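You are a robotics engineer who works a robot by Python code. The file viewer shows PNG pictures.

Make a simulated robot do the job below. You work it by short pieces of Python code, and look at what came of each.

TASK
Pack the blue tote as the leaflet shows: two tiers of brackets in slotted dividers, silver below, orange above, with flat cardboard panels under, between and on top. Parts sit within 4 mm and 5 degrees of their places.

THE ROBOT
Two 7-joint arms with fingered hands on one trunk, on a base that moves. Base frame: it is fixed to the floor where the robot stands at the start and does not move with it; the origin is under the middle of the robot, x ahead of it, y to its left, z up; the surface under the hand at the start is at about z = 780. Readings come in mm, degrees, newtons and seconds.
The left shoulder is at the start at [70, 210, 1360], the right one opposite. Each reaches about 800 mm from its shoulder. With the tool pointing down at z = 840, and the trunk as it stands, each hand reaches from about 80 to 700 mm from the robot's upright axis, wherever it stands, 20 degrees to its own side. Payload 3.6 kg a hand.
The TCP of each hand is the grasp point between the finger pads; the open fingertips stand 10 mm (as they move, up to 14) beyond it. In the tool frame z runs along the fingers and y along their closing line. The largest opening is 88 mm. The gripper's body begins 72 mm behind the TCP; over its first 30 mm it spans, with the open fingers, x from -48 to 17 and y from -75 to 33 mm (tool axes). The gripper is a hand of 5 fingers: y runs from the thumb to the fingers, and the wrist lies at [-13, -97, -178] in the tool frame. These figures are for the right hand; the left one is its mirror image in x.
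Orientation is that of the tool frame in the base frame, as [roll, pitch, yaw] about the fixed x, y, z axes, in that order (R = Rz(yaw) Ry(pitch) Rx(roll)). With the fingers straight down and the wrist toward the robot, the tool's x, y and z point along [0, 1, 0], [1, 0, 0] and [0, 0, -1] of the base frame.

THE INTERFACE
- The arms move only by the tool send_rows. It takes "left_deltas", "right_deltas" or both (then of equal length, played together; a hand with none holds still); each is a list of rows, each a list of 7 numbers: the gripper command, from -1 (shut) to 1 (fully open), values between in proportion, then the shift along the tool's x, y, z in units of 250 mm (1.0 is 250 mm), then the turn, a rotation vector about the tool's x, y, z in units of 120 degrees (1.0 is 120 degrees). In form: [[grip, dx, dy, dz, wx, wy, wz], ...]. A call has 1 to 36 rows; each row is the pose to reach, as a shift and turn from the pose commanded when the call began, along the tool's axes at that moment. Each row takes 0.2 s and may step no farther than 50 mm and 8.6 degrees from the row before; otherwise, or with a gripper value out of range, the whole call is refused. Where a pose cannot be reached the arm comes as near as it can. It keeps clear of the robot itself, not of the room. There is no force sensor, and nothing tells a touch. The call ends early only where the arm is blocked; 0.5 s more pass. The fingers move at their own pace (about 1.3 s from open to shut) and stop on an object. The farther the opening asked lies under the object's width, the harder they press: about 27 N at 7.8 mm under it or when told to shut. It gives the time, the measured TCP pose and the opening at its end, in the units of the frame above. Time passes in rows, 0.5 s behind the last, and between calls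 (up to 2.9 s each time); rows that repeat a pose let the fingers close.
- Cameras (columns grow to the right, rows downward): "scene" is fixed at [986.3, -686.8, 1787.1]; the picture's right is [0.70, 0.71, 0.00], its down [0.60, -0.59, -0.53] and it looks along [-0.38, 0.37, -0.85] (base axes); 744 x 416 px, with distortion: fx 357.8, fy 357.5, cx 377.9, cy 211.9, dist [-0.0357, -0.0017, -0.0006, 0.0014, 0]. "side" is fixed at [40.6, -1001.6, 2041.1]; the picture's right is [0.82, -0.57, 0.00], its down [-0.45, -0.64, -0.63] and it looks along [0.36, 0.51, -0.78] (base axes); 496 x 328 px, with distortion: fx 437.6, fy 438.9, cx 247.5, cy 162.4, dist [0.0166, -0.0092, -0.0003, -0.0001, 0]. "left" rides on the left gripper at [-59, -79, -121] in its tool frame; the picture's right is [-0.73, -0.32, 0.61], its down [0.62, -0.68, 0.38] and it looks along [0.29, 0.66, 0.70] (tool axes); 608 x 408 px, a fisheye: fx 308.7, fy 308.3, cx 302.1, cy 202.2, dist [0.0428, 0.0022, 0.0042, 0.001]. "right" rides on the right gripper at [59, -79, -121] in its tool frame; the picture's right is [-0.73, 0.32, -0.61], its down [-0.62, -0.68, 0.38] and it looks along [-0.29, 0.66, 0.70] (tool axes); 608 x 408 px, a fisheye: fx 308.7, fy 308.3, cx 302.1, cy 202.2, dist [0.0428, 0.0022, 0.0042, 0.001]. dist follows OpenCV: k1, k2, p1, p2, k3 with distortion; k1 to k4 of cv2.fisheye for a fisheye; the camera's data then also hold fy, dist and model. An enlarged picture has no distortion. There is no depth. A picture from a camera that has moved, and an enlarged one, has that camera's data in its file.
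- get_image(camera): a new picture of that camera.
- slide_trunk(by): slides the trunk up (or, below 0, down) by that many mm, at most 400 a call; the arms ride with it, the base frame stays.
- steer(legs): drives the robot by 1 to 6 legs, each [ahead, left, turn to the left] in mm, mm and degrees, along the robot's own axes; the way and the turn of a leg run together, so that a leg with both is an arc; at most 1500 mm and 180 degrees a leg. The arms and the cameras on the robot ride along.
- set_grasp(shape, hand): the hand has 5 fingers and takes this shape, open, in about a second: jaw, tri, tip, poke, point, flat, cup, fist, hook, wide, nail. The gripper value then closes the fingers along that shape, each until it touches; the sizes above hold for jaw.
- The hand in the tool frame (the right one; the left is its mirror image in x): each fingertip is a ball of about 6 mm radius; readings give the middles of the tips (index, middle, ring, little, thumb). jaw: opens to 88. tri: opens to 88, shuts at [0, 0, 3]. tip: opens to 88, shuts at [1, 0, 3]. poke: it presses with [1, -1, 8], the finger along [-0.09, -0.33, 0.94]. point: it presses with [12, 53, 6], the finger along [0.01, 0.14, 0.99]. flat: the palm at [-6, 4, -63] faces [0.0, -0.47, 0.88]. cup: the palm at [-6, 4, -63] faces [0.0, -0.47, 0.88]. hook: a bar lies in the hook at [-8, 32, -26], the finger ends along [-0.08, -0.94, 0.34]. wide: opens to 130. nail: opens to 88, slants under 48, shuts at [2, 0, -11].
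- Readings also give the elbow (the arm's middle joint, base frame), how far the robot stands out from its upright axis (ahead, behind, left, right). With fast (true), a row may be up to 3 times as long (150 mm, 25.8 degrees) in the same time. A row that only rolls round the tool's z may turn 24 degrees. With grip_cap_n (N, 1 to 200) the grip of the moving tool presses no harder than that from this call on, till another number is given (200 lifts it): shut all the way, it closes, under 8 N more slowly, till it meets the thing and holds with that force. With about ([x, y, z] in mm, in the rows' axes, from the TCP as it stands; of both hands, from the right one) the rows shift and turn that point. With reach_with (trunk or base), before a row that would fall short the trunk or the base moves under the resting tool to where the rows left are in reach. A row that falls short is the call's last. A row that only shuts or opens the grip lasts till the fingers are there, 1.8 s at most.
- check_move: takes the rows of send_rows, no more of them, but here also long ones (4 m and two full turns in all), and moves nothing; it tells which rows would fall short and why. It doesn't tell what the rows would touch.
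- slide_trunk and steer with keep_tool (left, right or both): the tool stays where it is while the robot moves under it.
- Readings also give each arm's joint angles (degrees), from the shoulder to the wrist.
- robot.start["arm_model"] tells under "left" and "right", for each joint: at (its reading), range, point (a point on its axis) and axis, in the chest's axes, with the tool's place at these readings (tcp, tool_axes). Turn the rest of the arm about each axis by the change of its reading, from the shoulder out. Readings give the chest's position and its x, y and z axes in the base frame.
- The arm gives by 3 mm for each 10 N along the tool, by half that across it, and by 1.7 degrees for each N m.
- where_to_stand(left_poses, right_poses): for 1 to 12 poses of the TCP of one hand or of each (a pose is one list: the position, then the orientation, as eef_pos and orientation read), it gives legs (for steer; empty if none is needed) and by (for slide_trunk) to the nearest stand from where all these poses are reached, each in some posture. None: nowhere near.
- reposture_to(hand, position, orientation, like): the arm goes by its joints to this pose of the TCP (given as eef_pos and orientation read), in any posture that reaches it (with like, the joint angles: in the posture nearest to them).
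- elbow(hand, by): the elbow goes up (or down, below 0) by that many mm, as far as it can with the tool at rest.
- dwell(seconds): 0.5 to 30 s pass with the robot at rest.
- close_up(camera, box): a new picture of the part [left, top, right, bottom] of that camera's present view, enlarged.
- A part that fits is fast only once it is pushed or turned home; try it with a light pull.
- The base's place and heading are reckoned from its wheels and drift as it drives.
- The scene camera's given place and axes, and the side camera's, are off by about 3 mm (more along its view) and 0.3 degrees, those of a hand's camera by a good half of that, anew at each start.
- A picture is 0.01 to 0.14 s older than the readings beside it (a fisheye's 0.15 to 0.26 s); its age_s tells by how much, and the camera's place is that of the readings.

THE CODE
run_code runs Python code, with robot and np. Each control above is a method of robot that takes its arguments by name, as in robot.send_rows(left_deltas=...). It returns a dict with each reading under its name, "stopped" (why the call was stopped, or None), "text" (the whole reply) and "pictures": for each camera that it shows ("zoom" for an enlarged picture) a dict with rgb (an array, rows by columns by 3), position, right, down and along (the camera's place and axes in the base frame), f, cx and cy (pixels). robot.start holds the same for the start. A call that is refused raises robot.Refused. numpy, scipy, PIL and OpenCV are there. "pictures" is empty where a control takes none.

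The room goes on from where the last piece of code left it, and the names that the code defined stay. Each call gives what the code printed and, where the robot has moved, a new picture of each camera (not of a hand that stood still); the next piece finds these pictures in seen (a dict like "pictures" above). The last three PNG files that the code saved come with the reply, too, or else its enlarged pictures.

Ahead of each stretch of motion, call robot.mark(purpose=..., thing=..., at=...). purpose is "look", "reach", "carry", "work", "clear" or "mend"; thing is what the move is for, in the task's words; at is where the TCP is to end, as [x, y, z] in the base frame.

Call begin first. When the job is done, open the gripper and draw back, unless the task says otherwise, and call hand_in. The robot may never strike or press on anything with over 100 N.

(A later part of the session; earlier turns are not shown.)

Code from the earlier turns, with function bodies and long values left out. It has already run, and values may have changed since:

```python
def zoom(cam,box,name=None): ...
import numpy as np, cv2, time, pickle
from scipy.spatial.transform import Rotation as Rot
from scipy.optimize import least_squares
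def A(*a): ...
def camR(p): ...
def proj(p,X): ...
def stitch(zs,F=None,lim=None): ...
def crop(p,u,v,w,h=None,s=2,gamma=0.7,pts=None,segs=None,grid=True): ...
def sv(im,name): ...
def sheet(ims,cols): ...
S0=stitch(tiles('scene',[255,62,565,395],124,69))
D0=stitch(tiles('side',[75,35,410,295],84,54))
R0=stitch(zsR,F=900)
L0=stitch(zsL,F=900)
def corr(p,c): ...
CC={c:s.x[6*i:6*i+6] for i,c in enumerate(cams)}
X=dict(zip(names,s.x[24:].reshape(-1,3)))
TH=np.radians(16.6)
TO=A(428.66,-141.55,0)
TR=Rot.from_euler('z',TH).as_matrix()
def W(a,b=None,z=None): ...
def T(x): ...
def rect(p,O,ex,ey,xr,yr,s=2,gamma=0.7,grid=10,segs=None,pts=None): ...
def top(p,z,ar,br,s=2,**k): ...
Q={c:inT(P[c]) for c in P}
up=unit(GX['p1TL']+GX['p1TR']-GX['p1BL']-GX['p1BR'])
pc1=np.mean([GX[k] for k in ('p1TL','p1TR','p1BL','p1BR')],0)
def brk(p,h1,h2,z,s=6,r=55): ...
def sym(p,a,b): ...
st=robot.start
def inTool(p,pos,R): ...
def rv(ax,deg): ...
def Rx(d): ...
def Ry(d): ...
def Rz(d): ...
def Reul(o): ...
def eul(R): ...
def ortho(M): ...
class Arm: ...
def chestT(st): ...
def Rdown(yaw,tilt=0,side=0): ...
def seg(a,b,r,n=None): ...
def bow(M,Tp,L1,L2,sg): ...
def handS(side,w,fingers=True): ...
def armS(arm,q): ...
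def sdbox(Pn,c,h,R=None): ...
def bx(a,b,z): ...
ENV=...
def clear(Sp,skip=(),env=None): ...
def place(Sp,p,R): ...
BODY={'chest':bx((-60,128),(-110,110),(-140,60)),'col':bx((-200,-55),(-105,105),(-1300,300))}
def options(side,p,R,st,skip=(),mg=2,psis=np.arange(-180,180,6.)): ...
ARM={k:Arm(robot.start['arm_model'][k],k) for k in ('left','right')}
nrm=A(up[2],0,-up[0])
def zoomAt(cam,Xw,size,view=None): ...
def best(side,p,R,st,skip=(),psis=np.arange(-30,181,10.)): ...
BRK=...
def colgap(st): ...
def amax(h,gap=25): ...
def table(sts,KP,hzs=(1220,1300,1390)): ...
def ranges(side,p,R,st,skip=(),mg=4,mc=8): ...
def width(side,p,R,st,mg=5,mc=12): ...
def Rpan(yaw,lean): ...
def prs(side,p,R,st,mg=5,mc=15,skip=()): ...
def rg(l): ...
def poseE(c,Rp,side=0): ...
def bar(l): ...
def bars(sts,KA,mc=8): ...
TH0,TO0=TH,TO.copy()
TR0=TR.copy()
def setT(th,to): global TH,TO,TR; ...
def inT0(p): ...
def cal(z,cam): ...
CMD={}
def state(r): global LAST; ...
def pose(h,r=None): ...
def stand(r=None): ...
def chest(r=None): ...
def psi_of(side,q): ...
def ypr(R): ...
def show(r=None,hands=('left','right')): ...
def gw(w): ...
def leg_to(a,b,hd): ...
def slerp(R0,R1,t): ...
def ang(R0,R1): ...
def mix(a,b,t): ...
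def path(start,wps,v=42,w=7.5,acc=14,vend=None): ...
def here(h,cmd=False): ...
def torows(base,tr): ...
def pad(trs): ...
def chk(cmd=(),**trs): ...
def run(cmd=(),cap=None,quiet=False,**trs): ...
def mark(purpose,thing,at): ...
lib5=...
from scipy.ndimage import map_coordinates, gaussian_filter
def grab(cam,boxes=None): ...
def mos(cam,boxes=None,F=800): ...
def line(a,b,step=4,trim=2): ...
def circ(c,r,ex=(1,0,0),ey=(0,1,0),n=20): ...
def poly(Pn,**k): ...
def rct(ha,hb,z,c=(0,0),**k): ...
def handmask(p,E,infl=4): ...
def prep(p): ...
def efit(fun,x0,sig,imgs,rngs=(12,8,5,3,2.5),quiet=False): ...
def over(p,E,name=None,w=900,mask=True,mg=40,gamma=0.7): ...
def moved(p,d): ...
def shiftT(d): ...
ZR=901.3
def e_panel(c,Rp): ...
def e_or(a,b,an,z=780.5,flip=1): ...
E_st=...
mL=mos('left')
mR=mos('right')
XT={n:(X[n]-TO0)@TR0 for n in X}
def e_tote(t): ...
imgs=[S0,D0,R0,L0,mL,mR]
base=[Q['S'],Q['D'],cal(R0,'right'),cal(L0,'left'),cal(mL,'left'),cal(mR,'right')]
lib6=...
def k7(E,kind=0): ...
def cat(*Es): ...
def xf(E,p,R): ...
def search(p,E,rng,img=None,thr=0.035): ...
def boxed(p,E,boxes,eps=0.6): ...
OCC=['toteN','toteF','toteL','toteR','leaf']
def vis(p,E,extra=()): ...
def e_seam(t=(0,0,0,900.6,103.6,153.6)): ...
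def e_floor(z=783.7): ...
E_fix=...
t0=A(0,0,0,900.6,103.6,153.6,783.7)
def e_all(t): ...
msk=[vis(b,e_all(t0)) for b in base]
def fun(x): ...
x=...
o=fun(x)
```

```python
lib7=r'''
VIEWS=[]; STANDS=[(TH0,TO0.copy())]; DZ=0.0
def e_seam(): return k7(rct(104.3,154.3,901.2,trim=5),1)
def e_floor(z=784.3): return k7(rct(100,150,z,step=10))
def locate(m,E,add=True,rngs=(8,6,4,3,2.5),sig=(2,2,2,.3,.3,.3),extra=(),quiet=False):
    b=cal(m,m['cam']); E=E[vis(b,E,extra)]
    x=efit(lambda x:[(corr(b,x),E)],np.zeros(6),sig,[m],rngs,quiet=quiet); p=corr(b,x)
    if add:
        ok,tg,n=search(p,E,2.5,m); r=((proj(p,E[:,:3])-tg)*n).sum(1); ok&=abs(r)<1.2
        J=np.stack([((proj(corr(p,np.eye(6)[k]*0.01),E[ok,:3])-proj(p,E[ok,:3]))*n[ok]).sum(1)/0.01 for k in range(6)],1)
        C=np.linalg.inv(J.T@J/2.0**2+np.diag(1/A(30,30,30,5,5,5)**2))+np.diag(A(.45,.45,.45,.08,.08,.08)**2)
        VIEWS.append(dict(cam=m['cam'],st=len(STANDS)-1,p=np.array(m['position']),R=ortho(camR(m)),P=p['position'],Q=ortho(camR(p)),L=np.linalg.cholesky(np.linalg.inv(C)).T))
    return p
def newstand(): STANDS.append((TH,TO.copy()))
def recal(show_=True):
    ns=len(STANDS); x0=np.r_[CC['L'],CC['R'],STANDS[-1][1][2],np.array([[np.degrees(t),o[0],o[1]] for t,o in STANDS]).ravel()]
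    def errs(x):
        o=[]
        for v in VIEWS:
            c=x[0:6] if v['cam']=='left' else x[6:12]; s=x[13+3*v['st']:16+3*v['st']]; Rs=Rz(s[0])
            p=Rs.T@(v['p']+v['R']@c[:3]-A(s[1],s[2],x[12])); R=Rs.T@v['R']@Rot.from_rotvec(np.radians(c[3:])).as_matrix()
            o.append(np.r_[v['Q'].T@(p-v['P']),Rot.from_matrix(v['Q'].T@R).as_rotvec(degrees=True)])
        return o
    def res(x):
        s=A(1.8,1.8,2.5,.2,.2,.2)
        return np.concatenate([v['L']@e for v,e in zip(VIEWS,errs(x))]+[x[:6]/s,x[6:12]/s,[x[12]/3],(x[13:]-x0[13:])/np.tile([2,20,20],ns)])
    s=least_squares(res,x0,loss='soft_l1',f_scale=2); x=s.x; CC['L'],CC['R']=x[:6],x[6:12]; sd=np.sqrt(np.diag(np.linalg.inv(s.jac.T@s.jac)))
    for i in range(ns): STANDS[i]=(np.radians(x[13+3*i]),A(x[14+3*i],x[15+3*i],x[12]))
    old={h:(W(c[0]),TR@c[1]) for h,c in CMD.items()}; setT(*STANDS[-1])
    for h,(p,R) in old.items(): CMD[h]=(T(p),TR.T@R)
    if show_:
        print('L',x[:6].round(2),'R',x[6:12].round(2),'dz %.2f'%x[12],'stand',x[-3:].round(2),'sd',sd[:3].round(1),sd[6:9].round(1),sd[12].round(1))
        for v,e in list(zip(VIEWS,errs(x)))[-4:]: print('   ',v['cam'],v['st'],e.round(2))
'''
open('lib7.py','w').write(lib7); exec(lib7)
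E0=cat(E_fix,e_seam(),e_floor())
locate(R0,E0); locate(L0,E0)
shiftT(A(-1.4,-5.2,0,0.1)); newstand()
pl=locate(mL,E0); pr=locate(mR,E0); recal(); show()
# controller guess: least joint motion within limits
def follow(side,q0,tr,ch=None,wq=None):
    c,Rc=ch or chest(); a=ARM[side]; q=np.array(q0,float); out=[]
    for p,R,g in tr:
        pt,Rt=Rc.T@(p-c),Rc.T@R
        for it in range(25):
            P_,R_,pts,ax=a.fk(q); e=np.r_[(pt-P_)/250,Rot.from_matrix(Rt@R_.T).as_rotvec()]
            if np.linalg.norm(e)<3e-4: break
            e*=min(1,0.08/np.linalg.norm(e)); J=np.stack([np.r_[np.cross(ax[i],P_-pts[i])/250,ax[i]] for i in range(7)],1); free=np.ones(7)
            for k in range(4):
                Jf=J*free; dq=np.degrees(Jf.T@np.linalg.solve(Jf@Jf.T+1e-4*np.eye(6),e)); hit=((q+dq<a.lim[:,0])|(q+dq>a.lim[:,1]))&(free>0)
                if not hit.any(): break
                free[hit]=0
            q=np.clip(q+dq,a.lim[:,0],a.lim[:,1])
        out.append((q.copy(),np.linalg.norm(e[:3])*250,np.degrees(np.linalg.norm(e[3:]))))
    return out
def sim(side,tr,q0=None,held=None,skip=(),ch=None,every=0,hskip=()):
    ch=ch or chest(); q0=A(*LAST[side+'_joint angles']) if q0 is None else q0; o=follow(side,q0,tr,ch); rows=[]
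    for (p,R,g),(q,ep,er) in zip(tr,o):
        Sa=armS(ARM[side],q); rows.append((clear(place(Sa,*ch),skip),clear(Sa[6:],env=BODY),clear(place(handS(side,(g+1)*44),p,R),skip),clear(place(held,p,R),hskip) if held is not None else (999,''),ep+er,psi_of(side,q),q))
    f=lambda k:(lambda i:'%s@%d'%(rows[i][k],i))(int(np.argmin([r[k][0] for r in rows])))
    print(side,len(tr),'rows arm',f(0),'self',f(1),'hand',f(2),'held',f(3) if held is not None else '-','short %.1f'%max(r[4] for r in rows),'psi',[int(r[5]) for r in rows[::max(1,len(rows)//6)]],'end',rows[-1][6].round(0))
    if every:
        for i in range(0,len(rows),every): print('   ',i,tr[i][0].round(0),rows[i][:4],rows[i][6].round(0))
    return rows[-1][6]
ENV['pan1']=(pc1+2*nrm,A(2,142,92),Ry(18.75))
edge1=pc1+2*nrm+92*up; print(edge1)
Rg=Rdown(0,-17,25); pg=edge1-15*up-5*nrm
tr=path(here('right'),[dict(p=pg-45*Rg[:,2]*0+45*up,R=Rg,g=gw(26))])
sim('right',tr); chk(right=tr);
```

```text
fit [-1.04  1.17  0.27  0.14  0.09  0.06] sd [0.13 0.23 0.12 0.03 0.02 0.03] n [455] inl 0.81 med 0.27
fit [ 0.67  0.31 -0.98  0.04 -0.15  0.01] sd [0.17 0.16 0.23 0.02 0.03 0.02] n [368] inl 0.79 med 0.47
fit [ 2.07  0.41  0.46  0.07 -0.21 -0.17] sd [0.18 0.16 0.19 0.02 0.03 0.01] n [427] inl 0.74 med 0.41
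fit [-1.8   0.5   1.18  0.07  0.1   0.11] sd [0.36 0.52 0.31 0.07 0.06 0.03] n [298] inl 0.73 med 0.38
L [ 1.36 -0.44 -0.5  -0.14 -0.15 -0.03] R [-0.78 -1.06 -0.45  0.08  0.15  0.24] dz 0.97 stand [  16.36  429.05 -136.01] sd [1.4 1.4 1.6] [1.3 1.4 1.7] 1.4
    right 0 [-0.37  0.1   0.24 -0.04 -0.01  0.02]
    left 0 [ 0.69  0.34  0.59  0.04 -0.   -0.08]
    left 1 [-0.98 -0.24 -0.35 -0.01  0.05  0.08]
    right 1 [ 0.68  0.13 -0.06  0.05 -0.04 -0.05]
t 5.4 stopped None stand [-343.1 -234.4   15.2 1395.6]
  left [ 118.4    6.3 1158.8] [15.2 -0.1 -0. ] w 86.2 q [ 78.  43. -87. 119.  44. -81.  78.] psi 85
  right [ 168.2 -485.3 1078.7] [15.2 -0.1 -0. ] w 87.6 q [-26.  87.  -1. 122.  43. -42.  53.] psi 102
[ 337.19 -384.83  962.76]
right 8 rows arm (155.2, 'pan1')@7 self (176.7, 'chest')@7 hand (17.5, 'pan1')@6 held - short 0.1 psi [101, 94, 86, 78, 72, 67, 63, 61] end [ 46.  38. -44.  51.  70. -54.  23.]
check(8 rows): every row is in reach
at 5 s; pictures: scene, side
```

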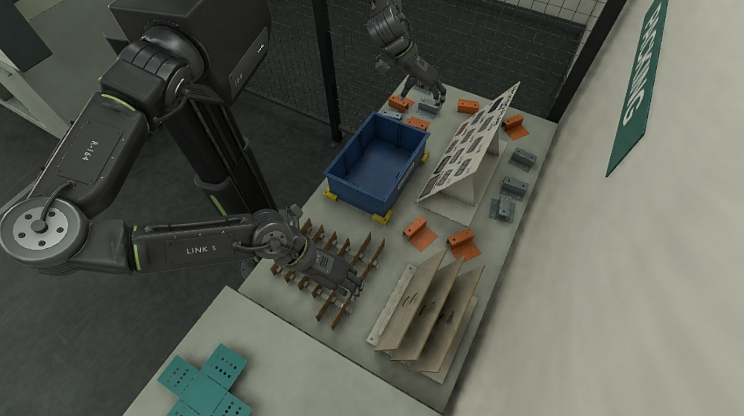

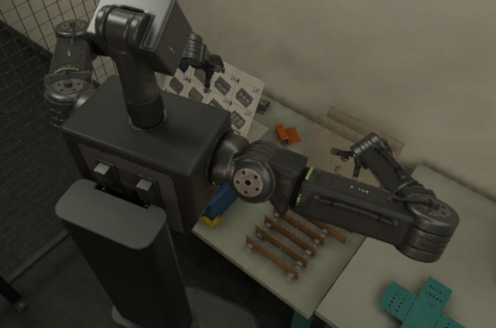

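```python
mark('reach','first cardboard panel, top edge',pg)
r=run(right=tr); print(r['right_fingertips'])
mR=mos('right'); pr=locate(mR,E0); recal(); show(hands=['right'])
p,R=pose('right'); tips=[p+R@A(*t) for t in r['right_fingertips']]
zs=cal(zoomAt('scene',W(p),110),'scene'); zd=cal(zoomAt('side',W(p),70),'side')
sv(sheet([crop(zs,372,208,500,417,s=1.5,pts=tips),crop(zd,248,162,400,324,s=2,pts=tips)],2),'0.png')
```

```text
t 8.4 stopped None stand [-343.1 -234.4   15.2 1395.4]
  right [ 341.7 -385.9  994.3] [ -0.  -17.1  24.9] w 24.5 q [ 40.  33. -26.  54.  57. -62.  21.] psi 46
   err [-0.4 -1.1  1.6] [-0.13  0.07  0.02]
[[4.9, 18.8, 3.1], [-8.8, 19.4, 3.9], [-22.7, 19.7, 0.5], [-36.0, 20.8, -9.7], [0.4, -19.0, 2.3]]
fit [-0.76  0.52 -0.07  0.04 -0.03 -0.03] sd [0.24 0.18 0.19 0.03 0.04 0.03] n [261] inl 0.83 med 0.36
L [ 2.07 -0.73 -0.22 -0.13 -0.14 -0.01] R [-0.75 -0.39  0.1   0.09  0.16  0.25] dz 0.44 stand [  16.34  429.63 -136.46] sd [1.1 1.  1.6] [1.  1.1 1.4] 1.2
    left 0 [ 0.65  0.28  0.61  0.04 -0.   -0.08]
    left 1 [-1.03 -0.16 -0.39 -0.01  0.04  0.07]
    right 1 [ 0.53  0.22 -0.12  0.07 -0.04 -0.06]
    right 1 [ 0.1  -0.13  0.04 -0.03  0.02  0.01]
t 8.4 stopped None stand [-343.4 -234.    15.3 1395.4]
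  right [ 341.4 -385.1  994.9] [  0.  -17.1  24.9] w 24.5 q [ 40.  33. -26.  54.  57. -62.  21.] psi 46
at 8 s; pictures: scene, right, side, 0.png
```

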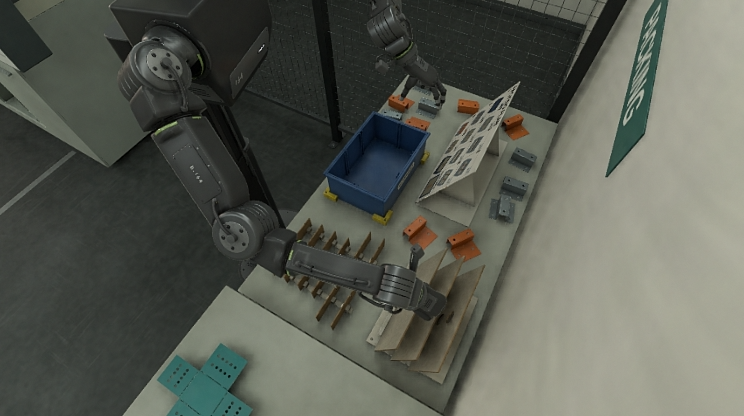

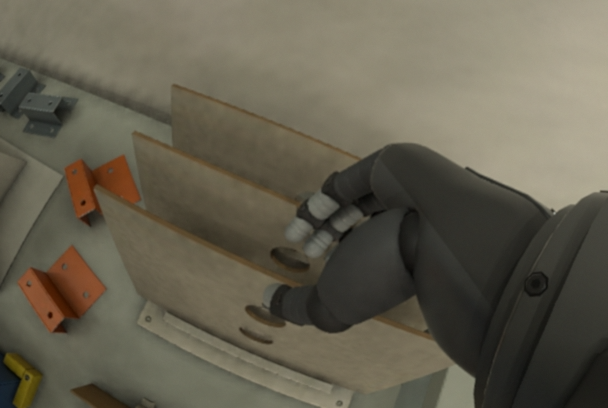

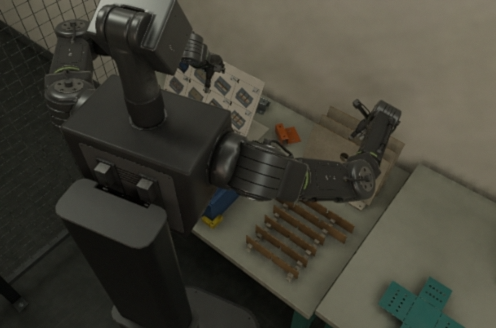

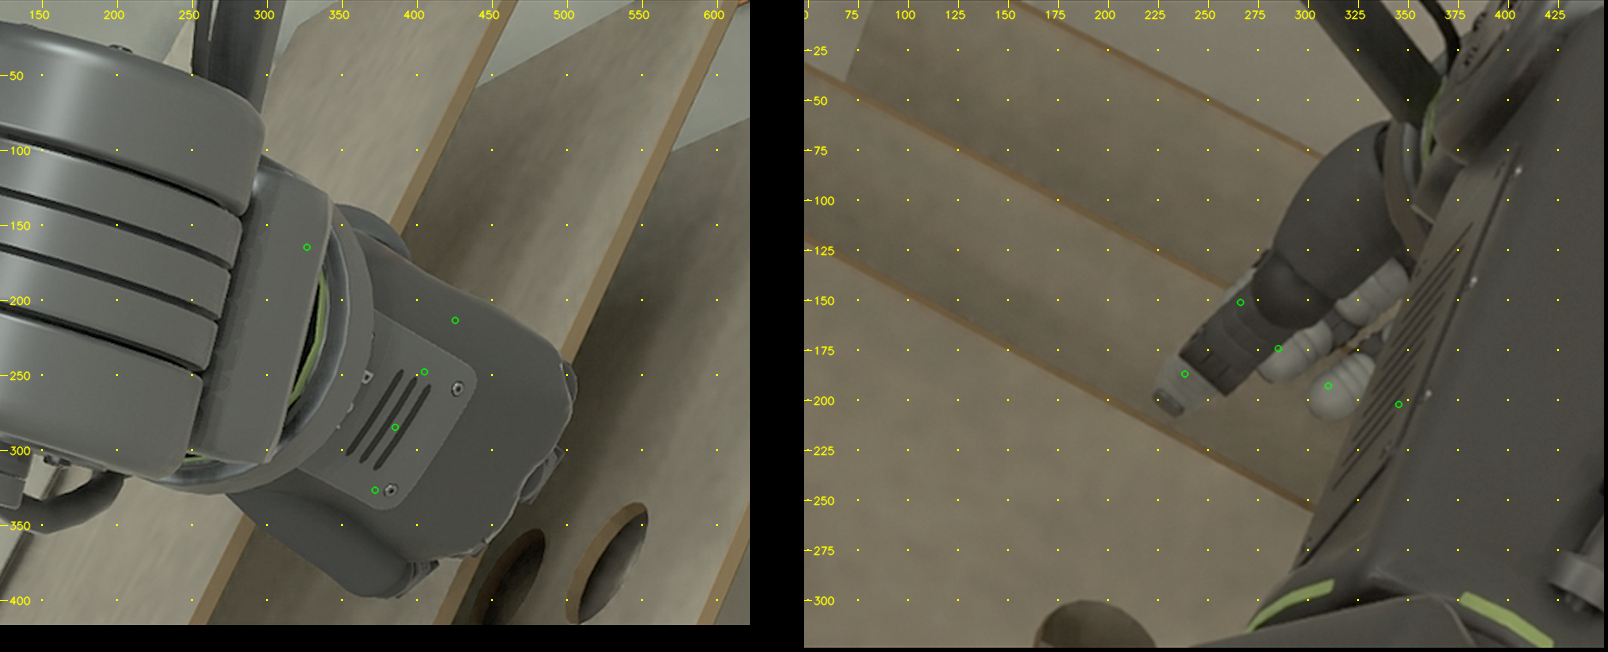

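```python
z=corr(zoom('right',[250,150,430,330]),CC['R']); Ht=inTool(z,A(*LAST['right_eef_pos']),Reul(LAST['right_orientation']))
tp=[A(*t) for t in LAST['right_fingertips']]
sv(sheet([crop(Ht,304,304,608,608,s=1.2,pts=tp),rect(Ht,A(11,0,0),A(0,1,0),A(0,0,-1),(-60,60),(-20,80),s=7,grid=5,pts=tp)],2),'0.png')
```

```text
at 8 s; pictures: 0.png
```

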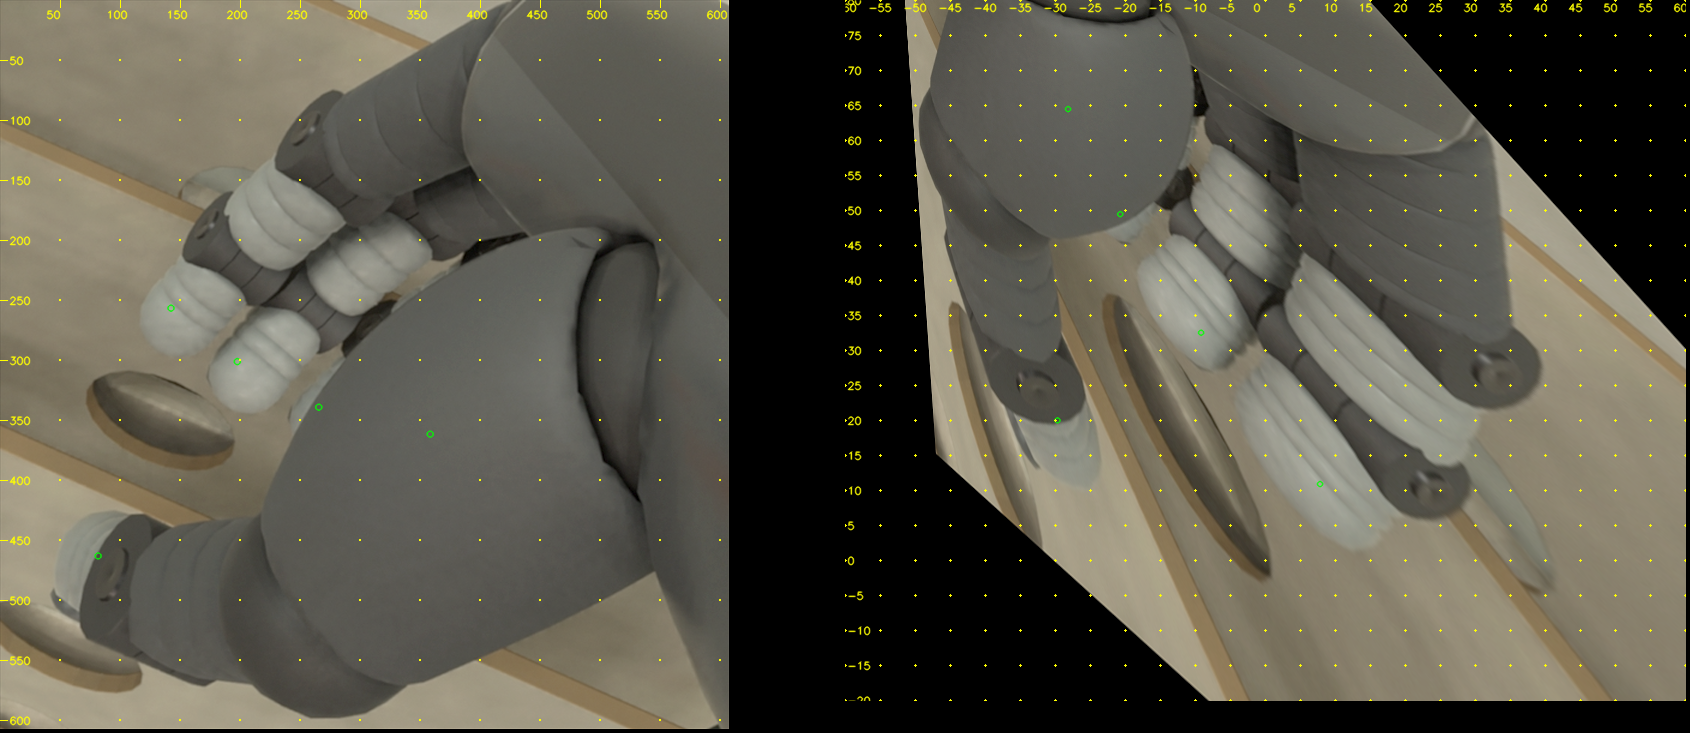

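```python
tr=path(here('right'),[dict(p=pg,R=Rg,v=20)]); tr+=[(pg,Rg,-1)]
sim('right',tr[:-1],skip=('pan1',))
r=run(right=tr); print(r['right_fingertips'])
```

```text
right 4 rows arm (138.5, 'pan2')@3 self (154.1, 'chest')@3 hand (3.3, 'pan2')@3 held - short 0.0 psi [45, 45, 45, 45] end [ 38.  31. -26.  48.  58. -56.  16.]
t 11.4 stopped None stand [-343.4 -234.    15.3 1395.4]
  right [ 327.4 -383.9  949.3] [  0.6 -16.6  25.3] w 0.1 q [ 37.  31. -25.  50.  58. -56.  16.] psi 45
   err [-0.2  0.9 -0.9] [ 0.32 -0.36  0.49]
[[4.5, 2.5, 3.2], [-9.0, 3.8, 2.8], [-24.0, 4.2, 0.4], [-36.9, 3.0, -8.7], [-0.4, -6.9, 2.3]]
at 11 s; pictures: scene, right, side
```

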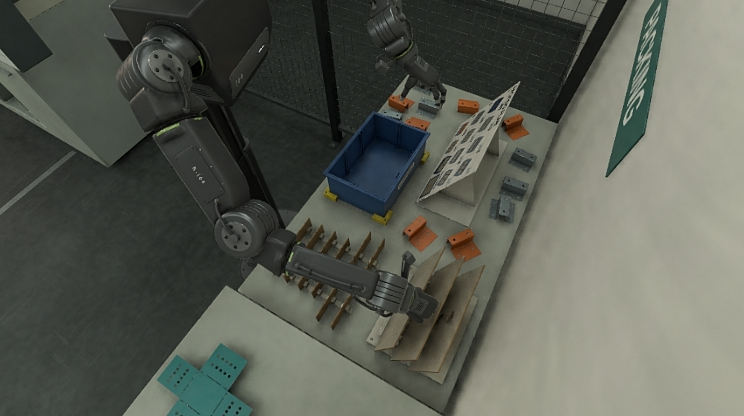

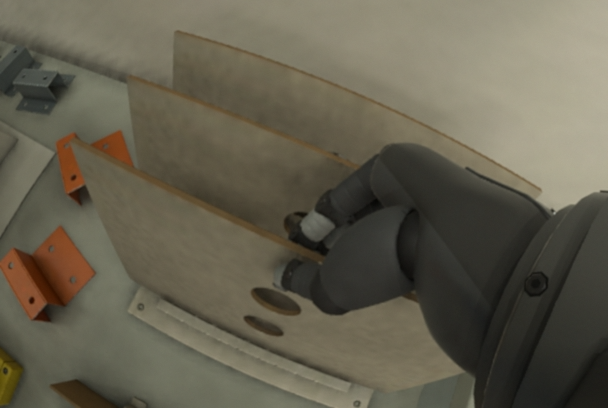

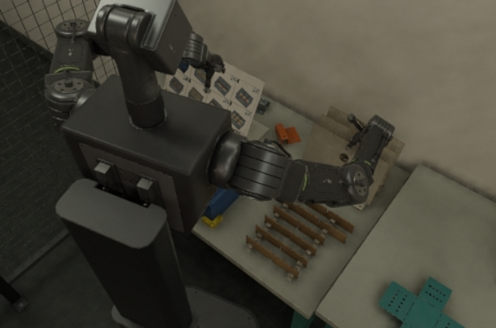

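```python
def fit_obj(views,E,p0,R0_,sig=(4,4,4,2,2,2),rngs=(12,8,5,3,2.5),extra=(),mask=None,quiet=False):
    """views: (camera in T, picture) pairs; E in the object's frame"""
    ms=[vis(c,xf(E,p0,R0_),extra)&(mask(c,xf(E,p0,R0_)) if mask else True) for c,m in views]
    pr=lambda x:(p0+R0_@x[:3],R0_@Rot.from_rotvec(np.radians(x[3:])).as_matrix())
    x=efit(lambda x:[(c,xf(E[k],*pr(x))) for (c,m),k in zip(views,ms)],np.zeros(6),sig,[m for c,m in views],rngs,quiet=quiet)
    return pr(x)
EP=cat(rct(142,92,0,step=6),circ((0,28.2,0),16.8,n=30),circ((0,-28.2,0),16.8,n=30))
mR=mos('right'); cR=cal(mR,'right')
Rp0=Rpan(0.5,17); pc,Rp=fit_obj([(cR,mR)],EP,pc1+A(-2.7,0,0.8),Rp0); print(pc,ypr(Rp))
over(cR,xf(EP,pc,Rp),'0.png')
p,R=pose('right'); relp,relR=R.T@(pc-p),R.T@Rp; print(relp,relR)
def panelS():
    g=np.array([[x,y,2] for x in np.linspace(-140,140,15) for y in np.linspace(-90,90,10)]); return np.c_[g,np.full(len(g),3)]
heldE=place(panelS(),relp,relR)
cH=A(140,-230,1040); RH=Rpan(-25,22); RE=RH@relR.T; pE=cH-RE@relp; print(pE,ypr(RE))
trR=path(here('right'),[dict(p=p+Rp[:,1]*45,v=25,r=20),dict(p=p+A(-25,10,130),R=slerp(R,RE,0.15),r=60),dict(p=pE,R=RE)])
sim('right',trR,held=heldE,skip=('pan1',),hskip=('pan1','table'))
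preH=cH-70*RH[:,2]
trL=path(here('left'),[dict(p=preH,R=RH,g=gw(46))])
sim('left',trL,skip=('pan1',),every=2); chk(left=trL,right=trR);
```

```text
fit [ 0.1   0.58 -0.63 -0.44 -0.48  0.26] sd [0.08 0.17 0.07 0.04 0.03 0.07] n [132] inl 0.97 med 0.21
[ 302.6  -384.9   877.82] [-0.39 73.44  0.37]
[-32.97  -3.3   67.99] [[ 0.91  0.42 -0.01]
 [ 0.01 -0.    1.  ]
 [ 0.42 -0.91 -0.01]]
[ 168.98 -242.29 1108.77] [-24.39 -22.09  25.28]
right 11 rows arm (145.5, 'pan2')@0 self (155.6, 'chest')@0 hand (12.7, 'pan2')@0 held (42.8, 'pan2')@0 short 0.1 psi [45, 45, 46, 47, 48, 49, 48, 56, 62, 67, 70] end [ 48.  49. -60. 118.  45. -81. 112.]
left 13 rows arm (78.5, 'toteN')@12 self (123.8, 'chest')@7 hand (119.6, 'toteR')@12 held - short 0.0 psi [85, 84, 82, 79, 76, 75, 75] end [  44.   26. -108.   99.  -84.  -64.  126.]
    0 [ 119.   -0. 1157.] ((326.6, 'fence'), (200.5, 'chest'), (177.4, 'leaf'), (999, '')) [ 77.  43. -87. 120.  41. -80.  79.]
    2 [ 113.  -31. 1143.] ((327.6, 'fence'), (171.2, 'chest'), (181.4, 'leaf'), (999, '')) [ 72.  43. -90. 126.  23. -75.  85.]
    4 [ 106.  -70. 1125.] ((278.8, 'rib4'), (136.1, 'chest'), (188.3, 'leaf'), (999, '')) [ 64.  42. -95. 128.  -1. -71.  92.]
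    6 [  98. -110. 1108.] ((218.9, 'rib4'), (124.7, 'chest'), (178.5, 'toteF'), (999, '')) [ 56.  39. -99. 125. -27. -66.  99.]
    8 [  91. -149. 1090.] ((158.1, 'toteN'), (131.6, 'chest'), (155.5, 'toteR'), (999, '')) [  49.   35. -103.  117.  -53.  -62.  108.]
    10 [  84. -186. 1074.] ((102.0, 'toteN'), (155.7, 'chest'), (139.9, 'toteR'), (999, '')) [  45.   29. -106.  105.  -75.  -62.  121.]
    12 [  81. -203. 1066.] ((78.5, 'toteN'), (146.0, 'chest'), (119.6, 'toteR'), (999, '')) [  44.   26. -108.   99.  -84.  -64.  126.]
check(13 rows): every row is in reach
at 11 s; pictures: scene, side, 0.png
```

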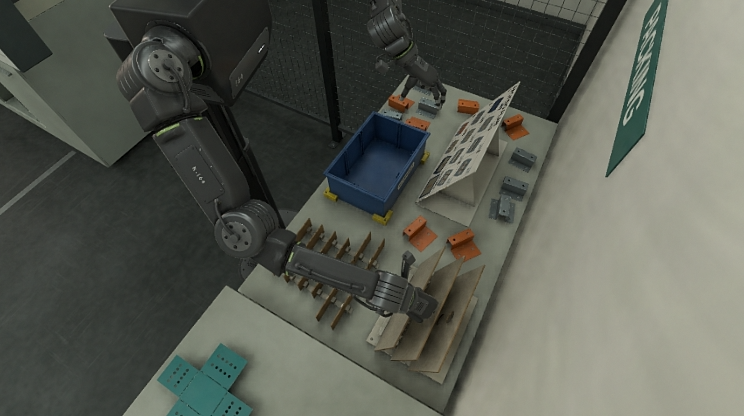

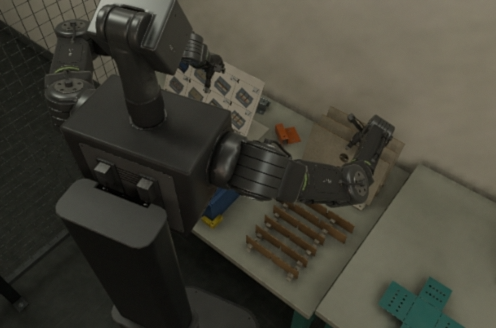

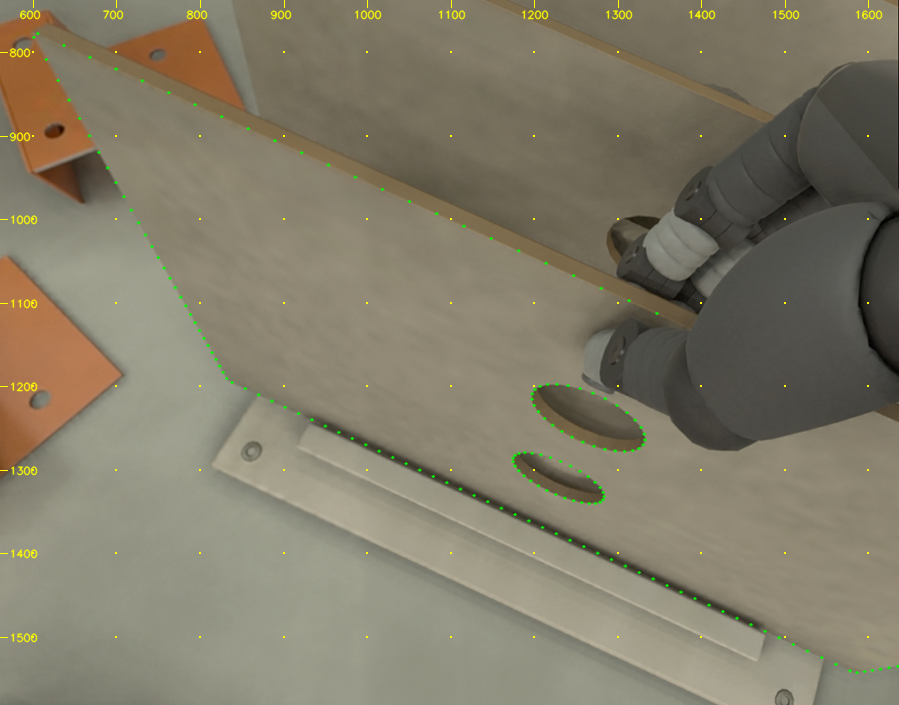

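```python
mark('carry','first cardboard panel, to the handover',pE)
trL=path(here('left'),[dict(p=preH,R=RH,g=gw(42))])
r=run(left=trL,right=trR); print(r['left_fingertips'],r['right_fingertips'])
del ENV['pan1']
mL=mos('left'); mR=mos('right'); cL,cR=cal(mL,'left'),cal(mR,'right')
p,R=pose('right'); pc,Rp=p+R@relp,R@relR
over(cL,xf(EP,pc,Rp),'0.png'); over(cR,xf(EP,pc,Rp),'1.png');
```

```text
t 15.2 stopped None stand [-343.4 -234.    15.2 1395.7]
  left [  80.5 -200.8 1067. ] [-25.3  68.1   0.3] w 41.0 q [  47.   25. -113.   99.  -82.  -68.  127.] psi 81
  right [ 169.1 -240.8 1111.8] [-25.  -22.1  25. ] w 0.1 q [ 53.  50. -66. 119.  47. -80. 116.] psi 74
   err [-0.6  1.8  0.7] [ 0.05 -0.13 -0.04]
   err [0.1 1.5 3. ] [-0.21  0.07 -0.5 ]
[[-7.2, 26.7, 3.0], [6.9, 26.4, 3.4], [20.8, -6.2, -47.0], [31.4, -7.1, -51.5], [1.0, -27.8, 1.9]] [[4.2, 5.9, 3.6], [-7.8, 3.4, 3.1], [-23.4, 1.4, -0.8], [-35.8, -0.6, -9.3], [1.9, -3.9, 1.6]]
at 15 s; pictures: scene, right, left, side, 0.png, 1.png
```

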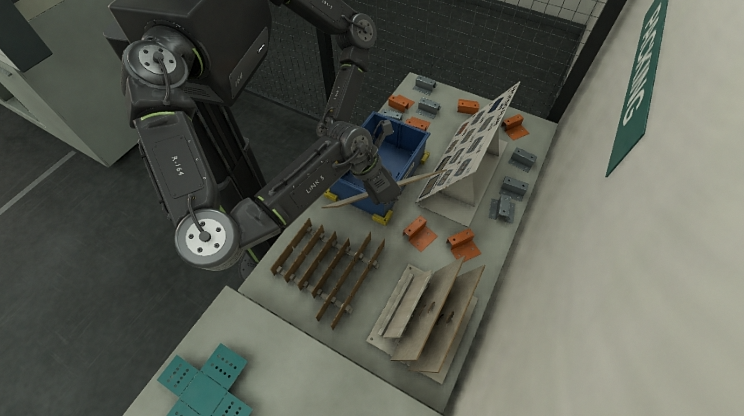

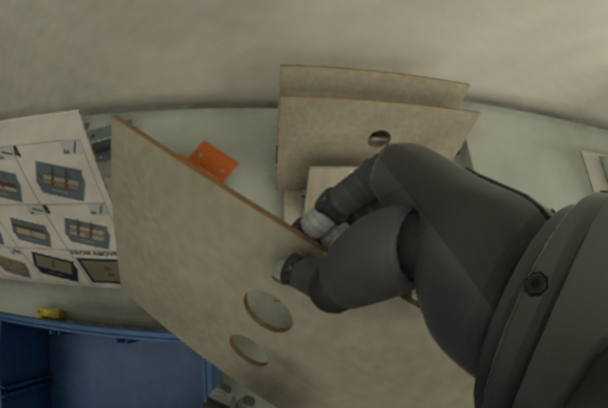

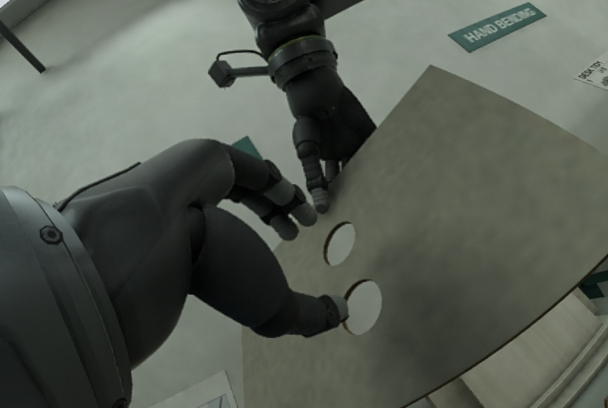

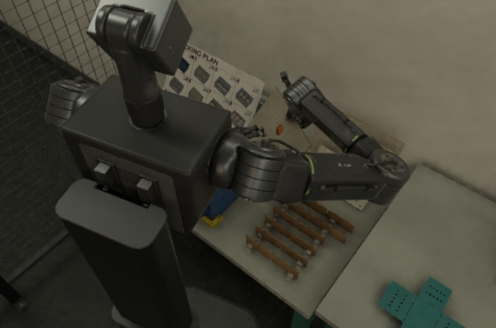

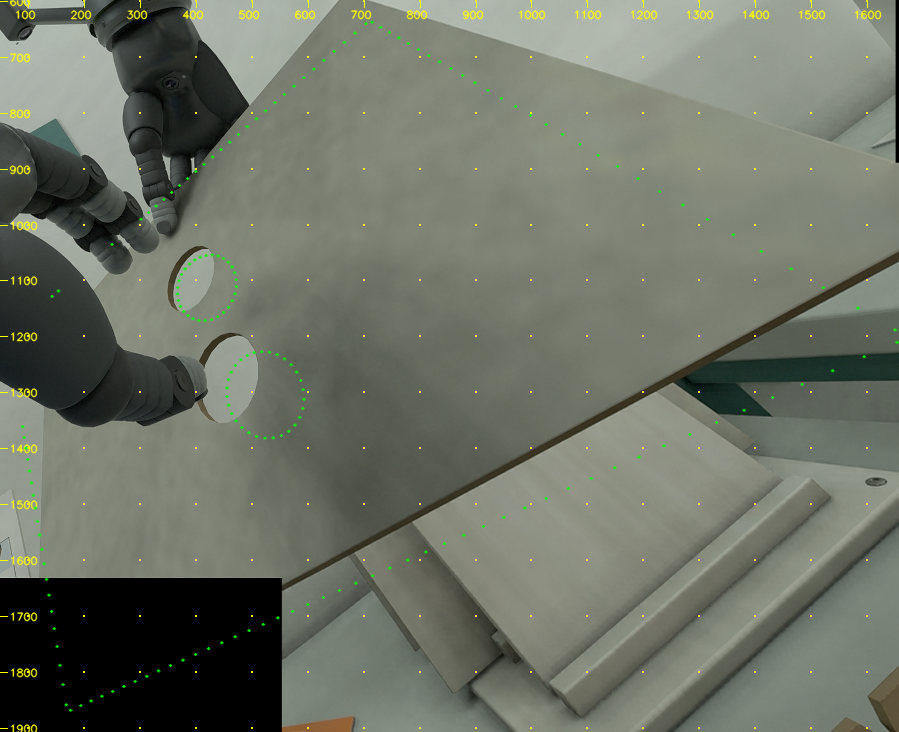

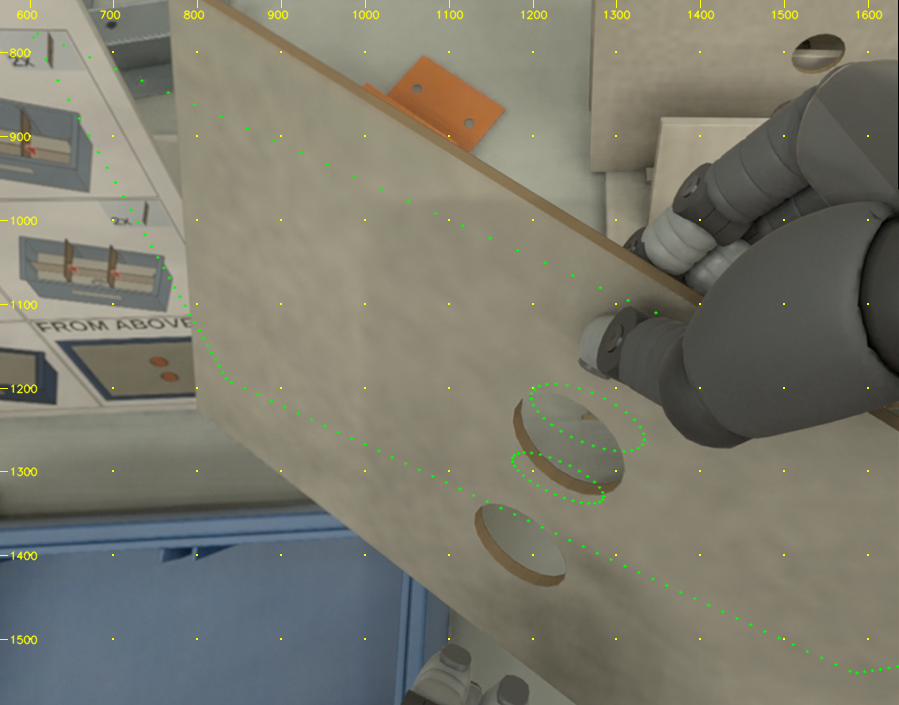

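```python
def pnp(obs,p0,R0_):
    pr=lambda x:(p0+x[:3],R0_@Rot.from_rotvec(np.radians(x[3:])).as_matrix())
    def f(x):
        p,R=pr(x); return np.concatenate([proj(c,p+R@A(*Xo))-uv for c,Xo,uv in obs]+[x*1e-3])
    s=least_squares(f,np.zeros(6)); print('pnp',s.fun[:-6].round(0)); return pr(s.x)
pc2,Rp2=pnp([(cL,(0,28.2,0),(392,1100)),(cL,(0,-28.2,0),(455,1275)),(cL,(-142,92,0),(668,592)),(cR,(0,28.2,0),(1242,1268)),(cR,(0,-28.2,0),(1185,1388)),(cR,(142,-92,0),(800,1232))],pc,Rp)
pc2,Rp2=fit_obj([(cL,mL),(cR,mR)],EP,pc2,Rp2); print(pc2,ypr(Rp2))
pa,Ra=fit_obj([(cL,mL)],EP,pc2,Rp2,rngs=(4,3,2.5)); pb,Rb=fit_obj([(cR,mR)],EP,pc2,Rp2,rngs=(4,3,2.5))
print('in right tool',R.T@(pc2-p),Rot.from_matrix(R.T@Rp2@relR.T).as_rotvec(degrees=True))
pl,Rl=pose('left'); print('in left tool',Rl.T@(pa-pl),Rot.from_matrix(Rl.T@Ra).as_rotvec(degrees=True))
sv(sheet([over(cL,xf(EP,pa,Ra),w=800),over(cR,xf(EP,pb,Rb),w=800)],2),'0.png')
```

```text
pnp [-1. -1.  0.  1. -1.  0.  1. -1.  1.  1. -1. -0.]
fit [ 0.18  0.97 -1.17 -0.46 -0.41  0.81] sd [0.07 0.05 0.05 0.04 0.03 0.03] n [126, 142] inl 0.62 med 0.80
[ 127.74 -220.27 1053.2 ] [-26.98  53.12  -9.79]
fit [-0.4  -0.32 -0.42 -0.12  0.36 -0.2 ] sd [0.06 0.06 0.07 0.06 0.05 0.05] n [135] inl 0.73 med 0.42
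fit [ 0.42 -0.02  0.25  0.23 -0.07 -0.45] sd [0.07 0.16 0.12 0.04 0.04 0.06] n [146] inl 0.96 med 0.22
in right tool [-29.24 -20.76  65.37] [ 8.92 -0.19 16.23]
in left tool [ 2.01  6.07 51.89] [ 14.92 -11.1   -0.57]
at 15 s; pictures: 0.png
```

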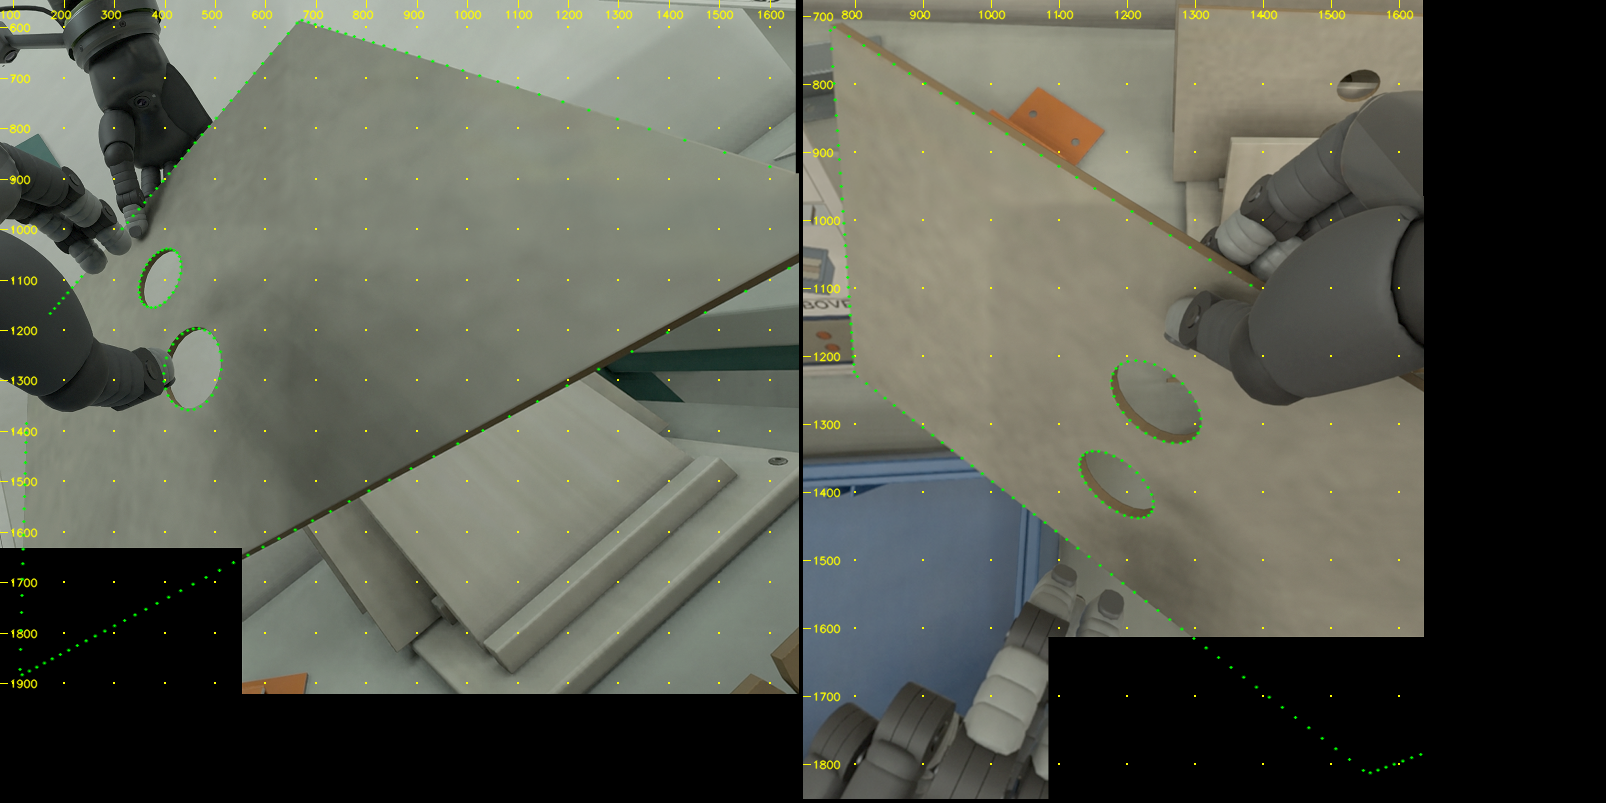

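```python
pt=pa+Ra@A(0,1.3,2.5)
trL=path(here('left'),[dict(p=pt-24*Ra[:,2],R=Ra,r=12,v=20),dict(p=pt,v=10)])
sim('left',trL); chk(left=trL)
mark('reach','finger holes of the first cardboard panel',pt)
r=run(left=trL); print(r['left_fingertips'])
mL=mos('left'); cL=cal(mL,'left'); pa2,Ra2=fit_obj([(cL,mL)],EP,pa,Ra,rngs=(8,5,3,2.5))
pl,Rl=pose('left'); print('in left tool',Rl.T@(pa2-pl),Rot.from_matrix(Rl.T@Ra2).as_rotvec(degrees=True))
sv(sheet([over(cL,xf(EP[-60:],pa2,Ra2),w=700,mg=120),crop(cal(zoom('right',[200,250,330,380]),'right'),304,304,608,608,s=1.1,grid=False)],2),'0.png')
```

```text
left 8 rows arm (85.6, 'toteN')@0 self (148.5, 'chest')@0 hand (124.6, 'toteR')@0 held - short 0.0 psi [81, 83, 84, 86, 87, 88, 88, 88] end [  57.   22. -111.   95.  -68.  -46.  135.]
check(8 rows): every row is in reach
t 17.3 stopped None stand [-343.4 -234.    15.3 1395.3]
  left [ 128.9 -222.1 1053.5] [-26.2  53.1 -10.2] w 41.1 q [  57.   23. -111.   96.  -67.  -46.  134.] psi 88
   err [-0.4 -0.2  0.7] [-0.19  0.25  0.09]
[[-7.2, 26.7, 3.0], [6.9, 26.4, 3.4], [20.8, -6.2, -47.0], [31.4, -7.1, -51.5], [1.0, -27.8, 1.9]]
fit [ 0.78  0.41  2.22 -0.59 -1.45  0.33] sd [0.13 0.05 0.23 0.11 0.16 0.04] n [55] inl 0.73 med 0.45
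in left tool [ 1.23 -1.22  0.29] [-0.68 -1.35  0.62]
at 17 s; pictures: scene, left, side, 0.png
```

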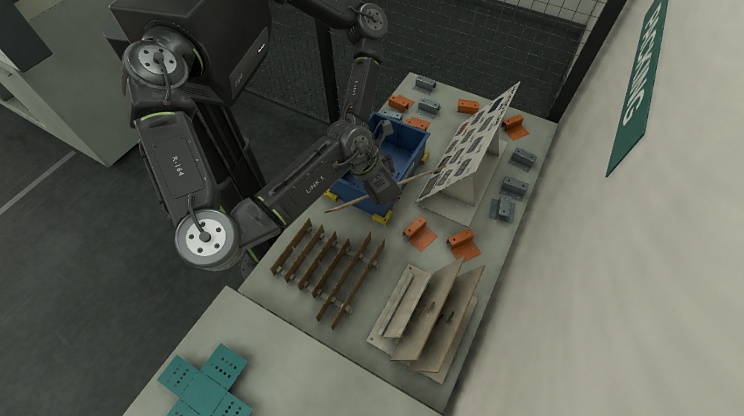

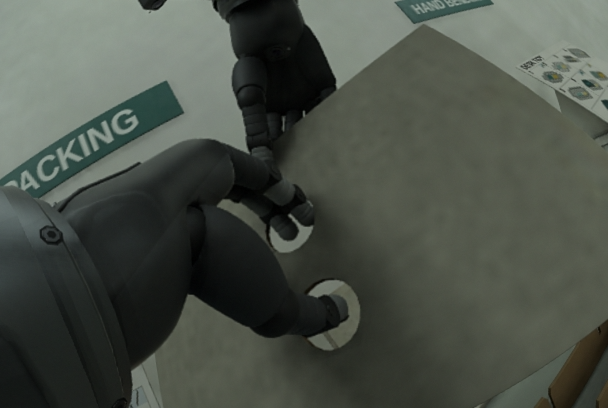

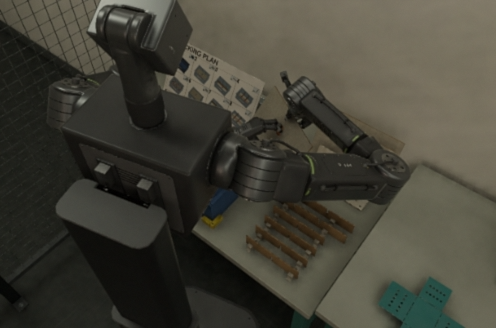

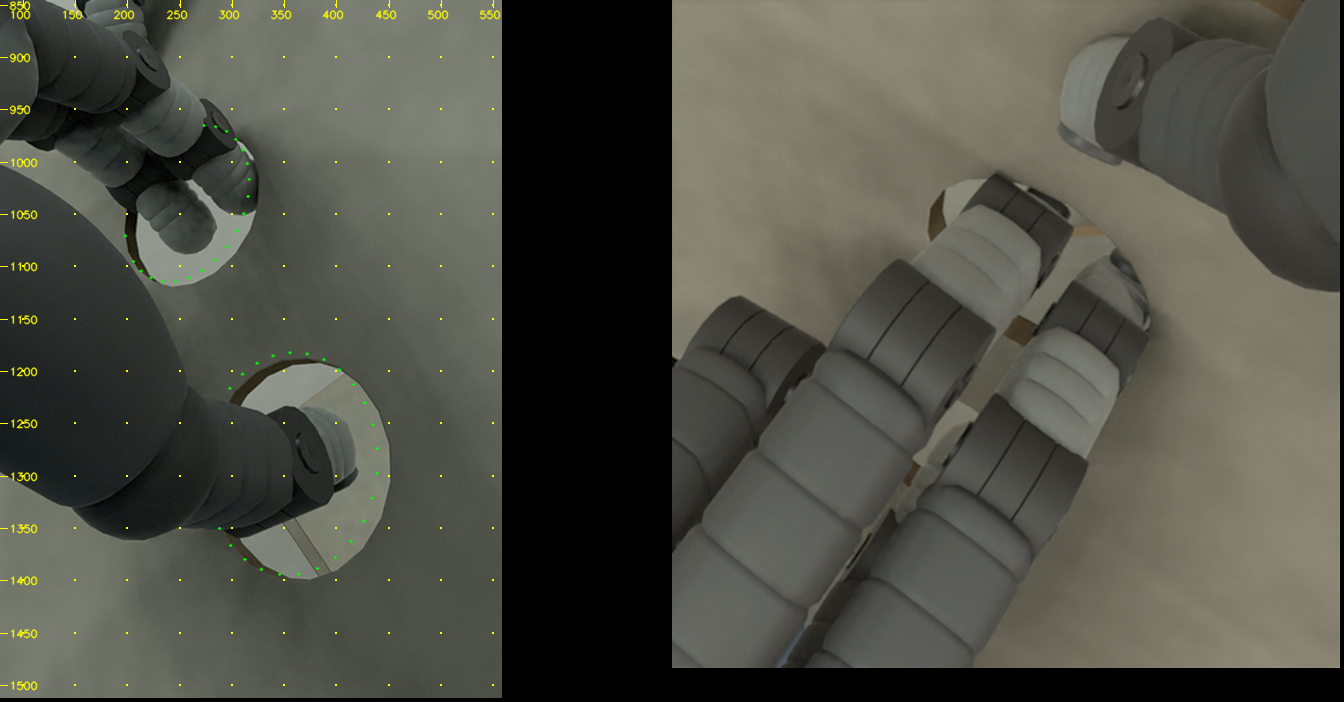

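```python
mR=mos('right'); cR=cal(mR,'right')
pb2,Rb2=fit_obj([(cR,mR)],EP[:-60],pb,Rb,rngs=(30,20,12,8,5,3,2.5)); print(Rb.T@(pb2-pb),Rot.from_matrix(Rb.T@Rb2).as_rotvec(degrees=True))
pa2,Ra2=fit_obj([(cL,mL)],EP,pb2+(pa-pb),Rb2@Rb.T@Ra,rngs=(12,8,5,3,2.5))
print('in left tool',Rl.T@(pa2-pl),Rot.from_matrix(Rl.T@Ra2).as_rotvec(degrees=True))
tips=[pl+Rl@A(*t) for t in LAST['left_fingertips']]; print([Ra2.T@(t-pa2) for t in tips])
sv(sheet([over(cL,xf(EP,pa2,Ra2),w=800),over(cR,xf(EP,pb2,Rb2),w=800)],2),'0.png')
zs=cal(zoomAt('scene',W(pl),100),'scene'); sv(crop(zs,372,208,744,417,s=1.5,pts=tips),'1.png')
```

```text
fit [21.9   2.38 -2.44  0.6  -3.96 -4.82] sd [1.22 0.5  0.42 0.12 0.17 0.19] n [73] inl 0.81 med 0.32
[21.9   2.38 -2.44] [ 0.6  -3.96 -4.82]
fit [-2.68 -0.95 -2.01 -0.23  2.37  0.26] sd [0.37 0.23 0.63 0.11 0.72 0.42] n [15] inl 0.73 med 0.35
in left tool [19.77  0.05 -6.42] [ 0.39 -1.46 -4.28]
[array([-28.63,  24.64,   9.95]), array([-14.55,  25.4 ,   9.99]), array([  0.47,  -6.47, -40.56]), array([ 11.  ,  -6.61, -45.32]), array([-16.42, -29.1 ,   8.96])]
at 17 s; pictures: 0.png, 1.png
```

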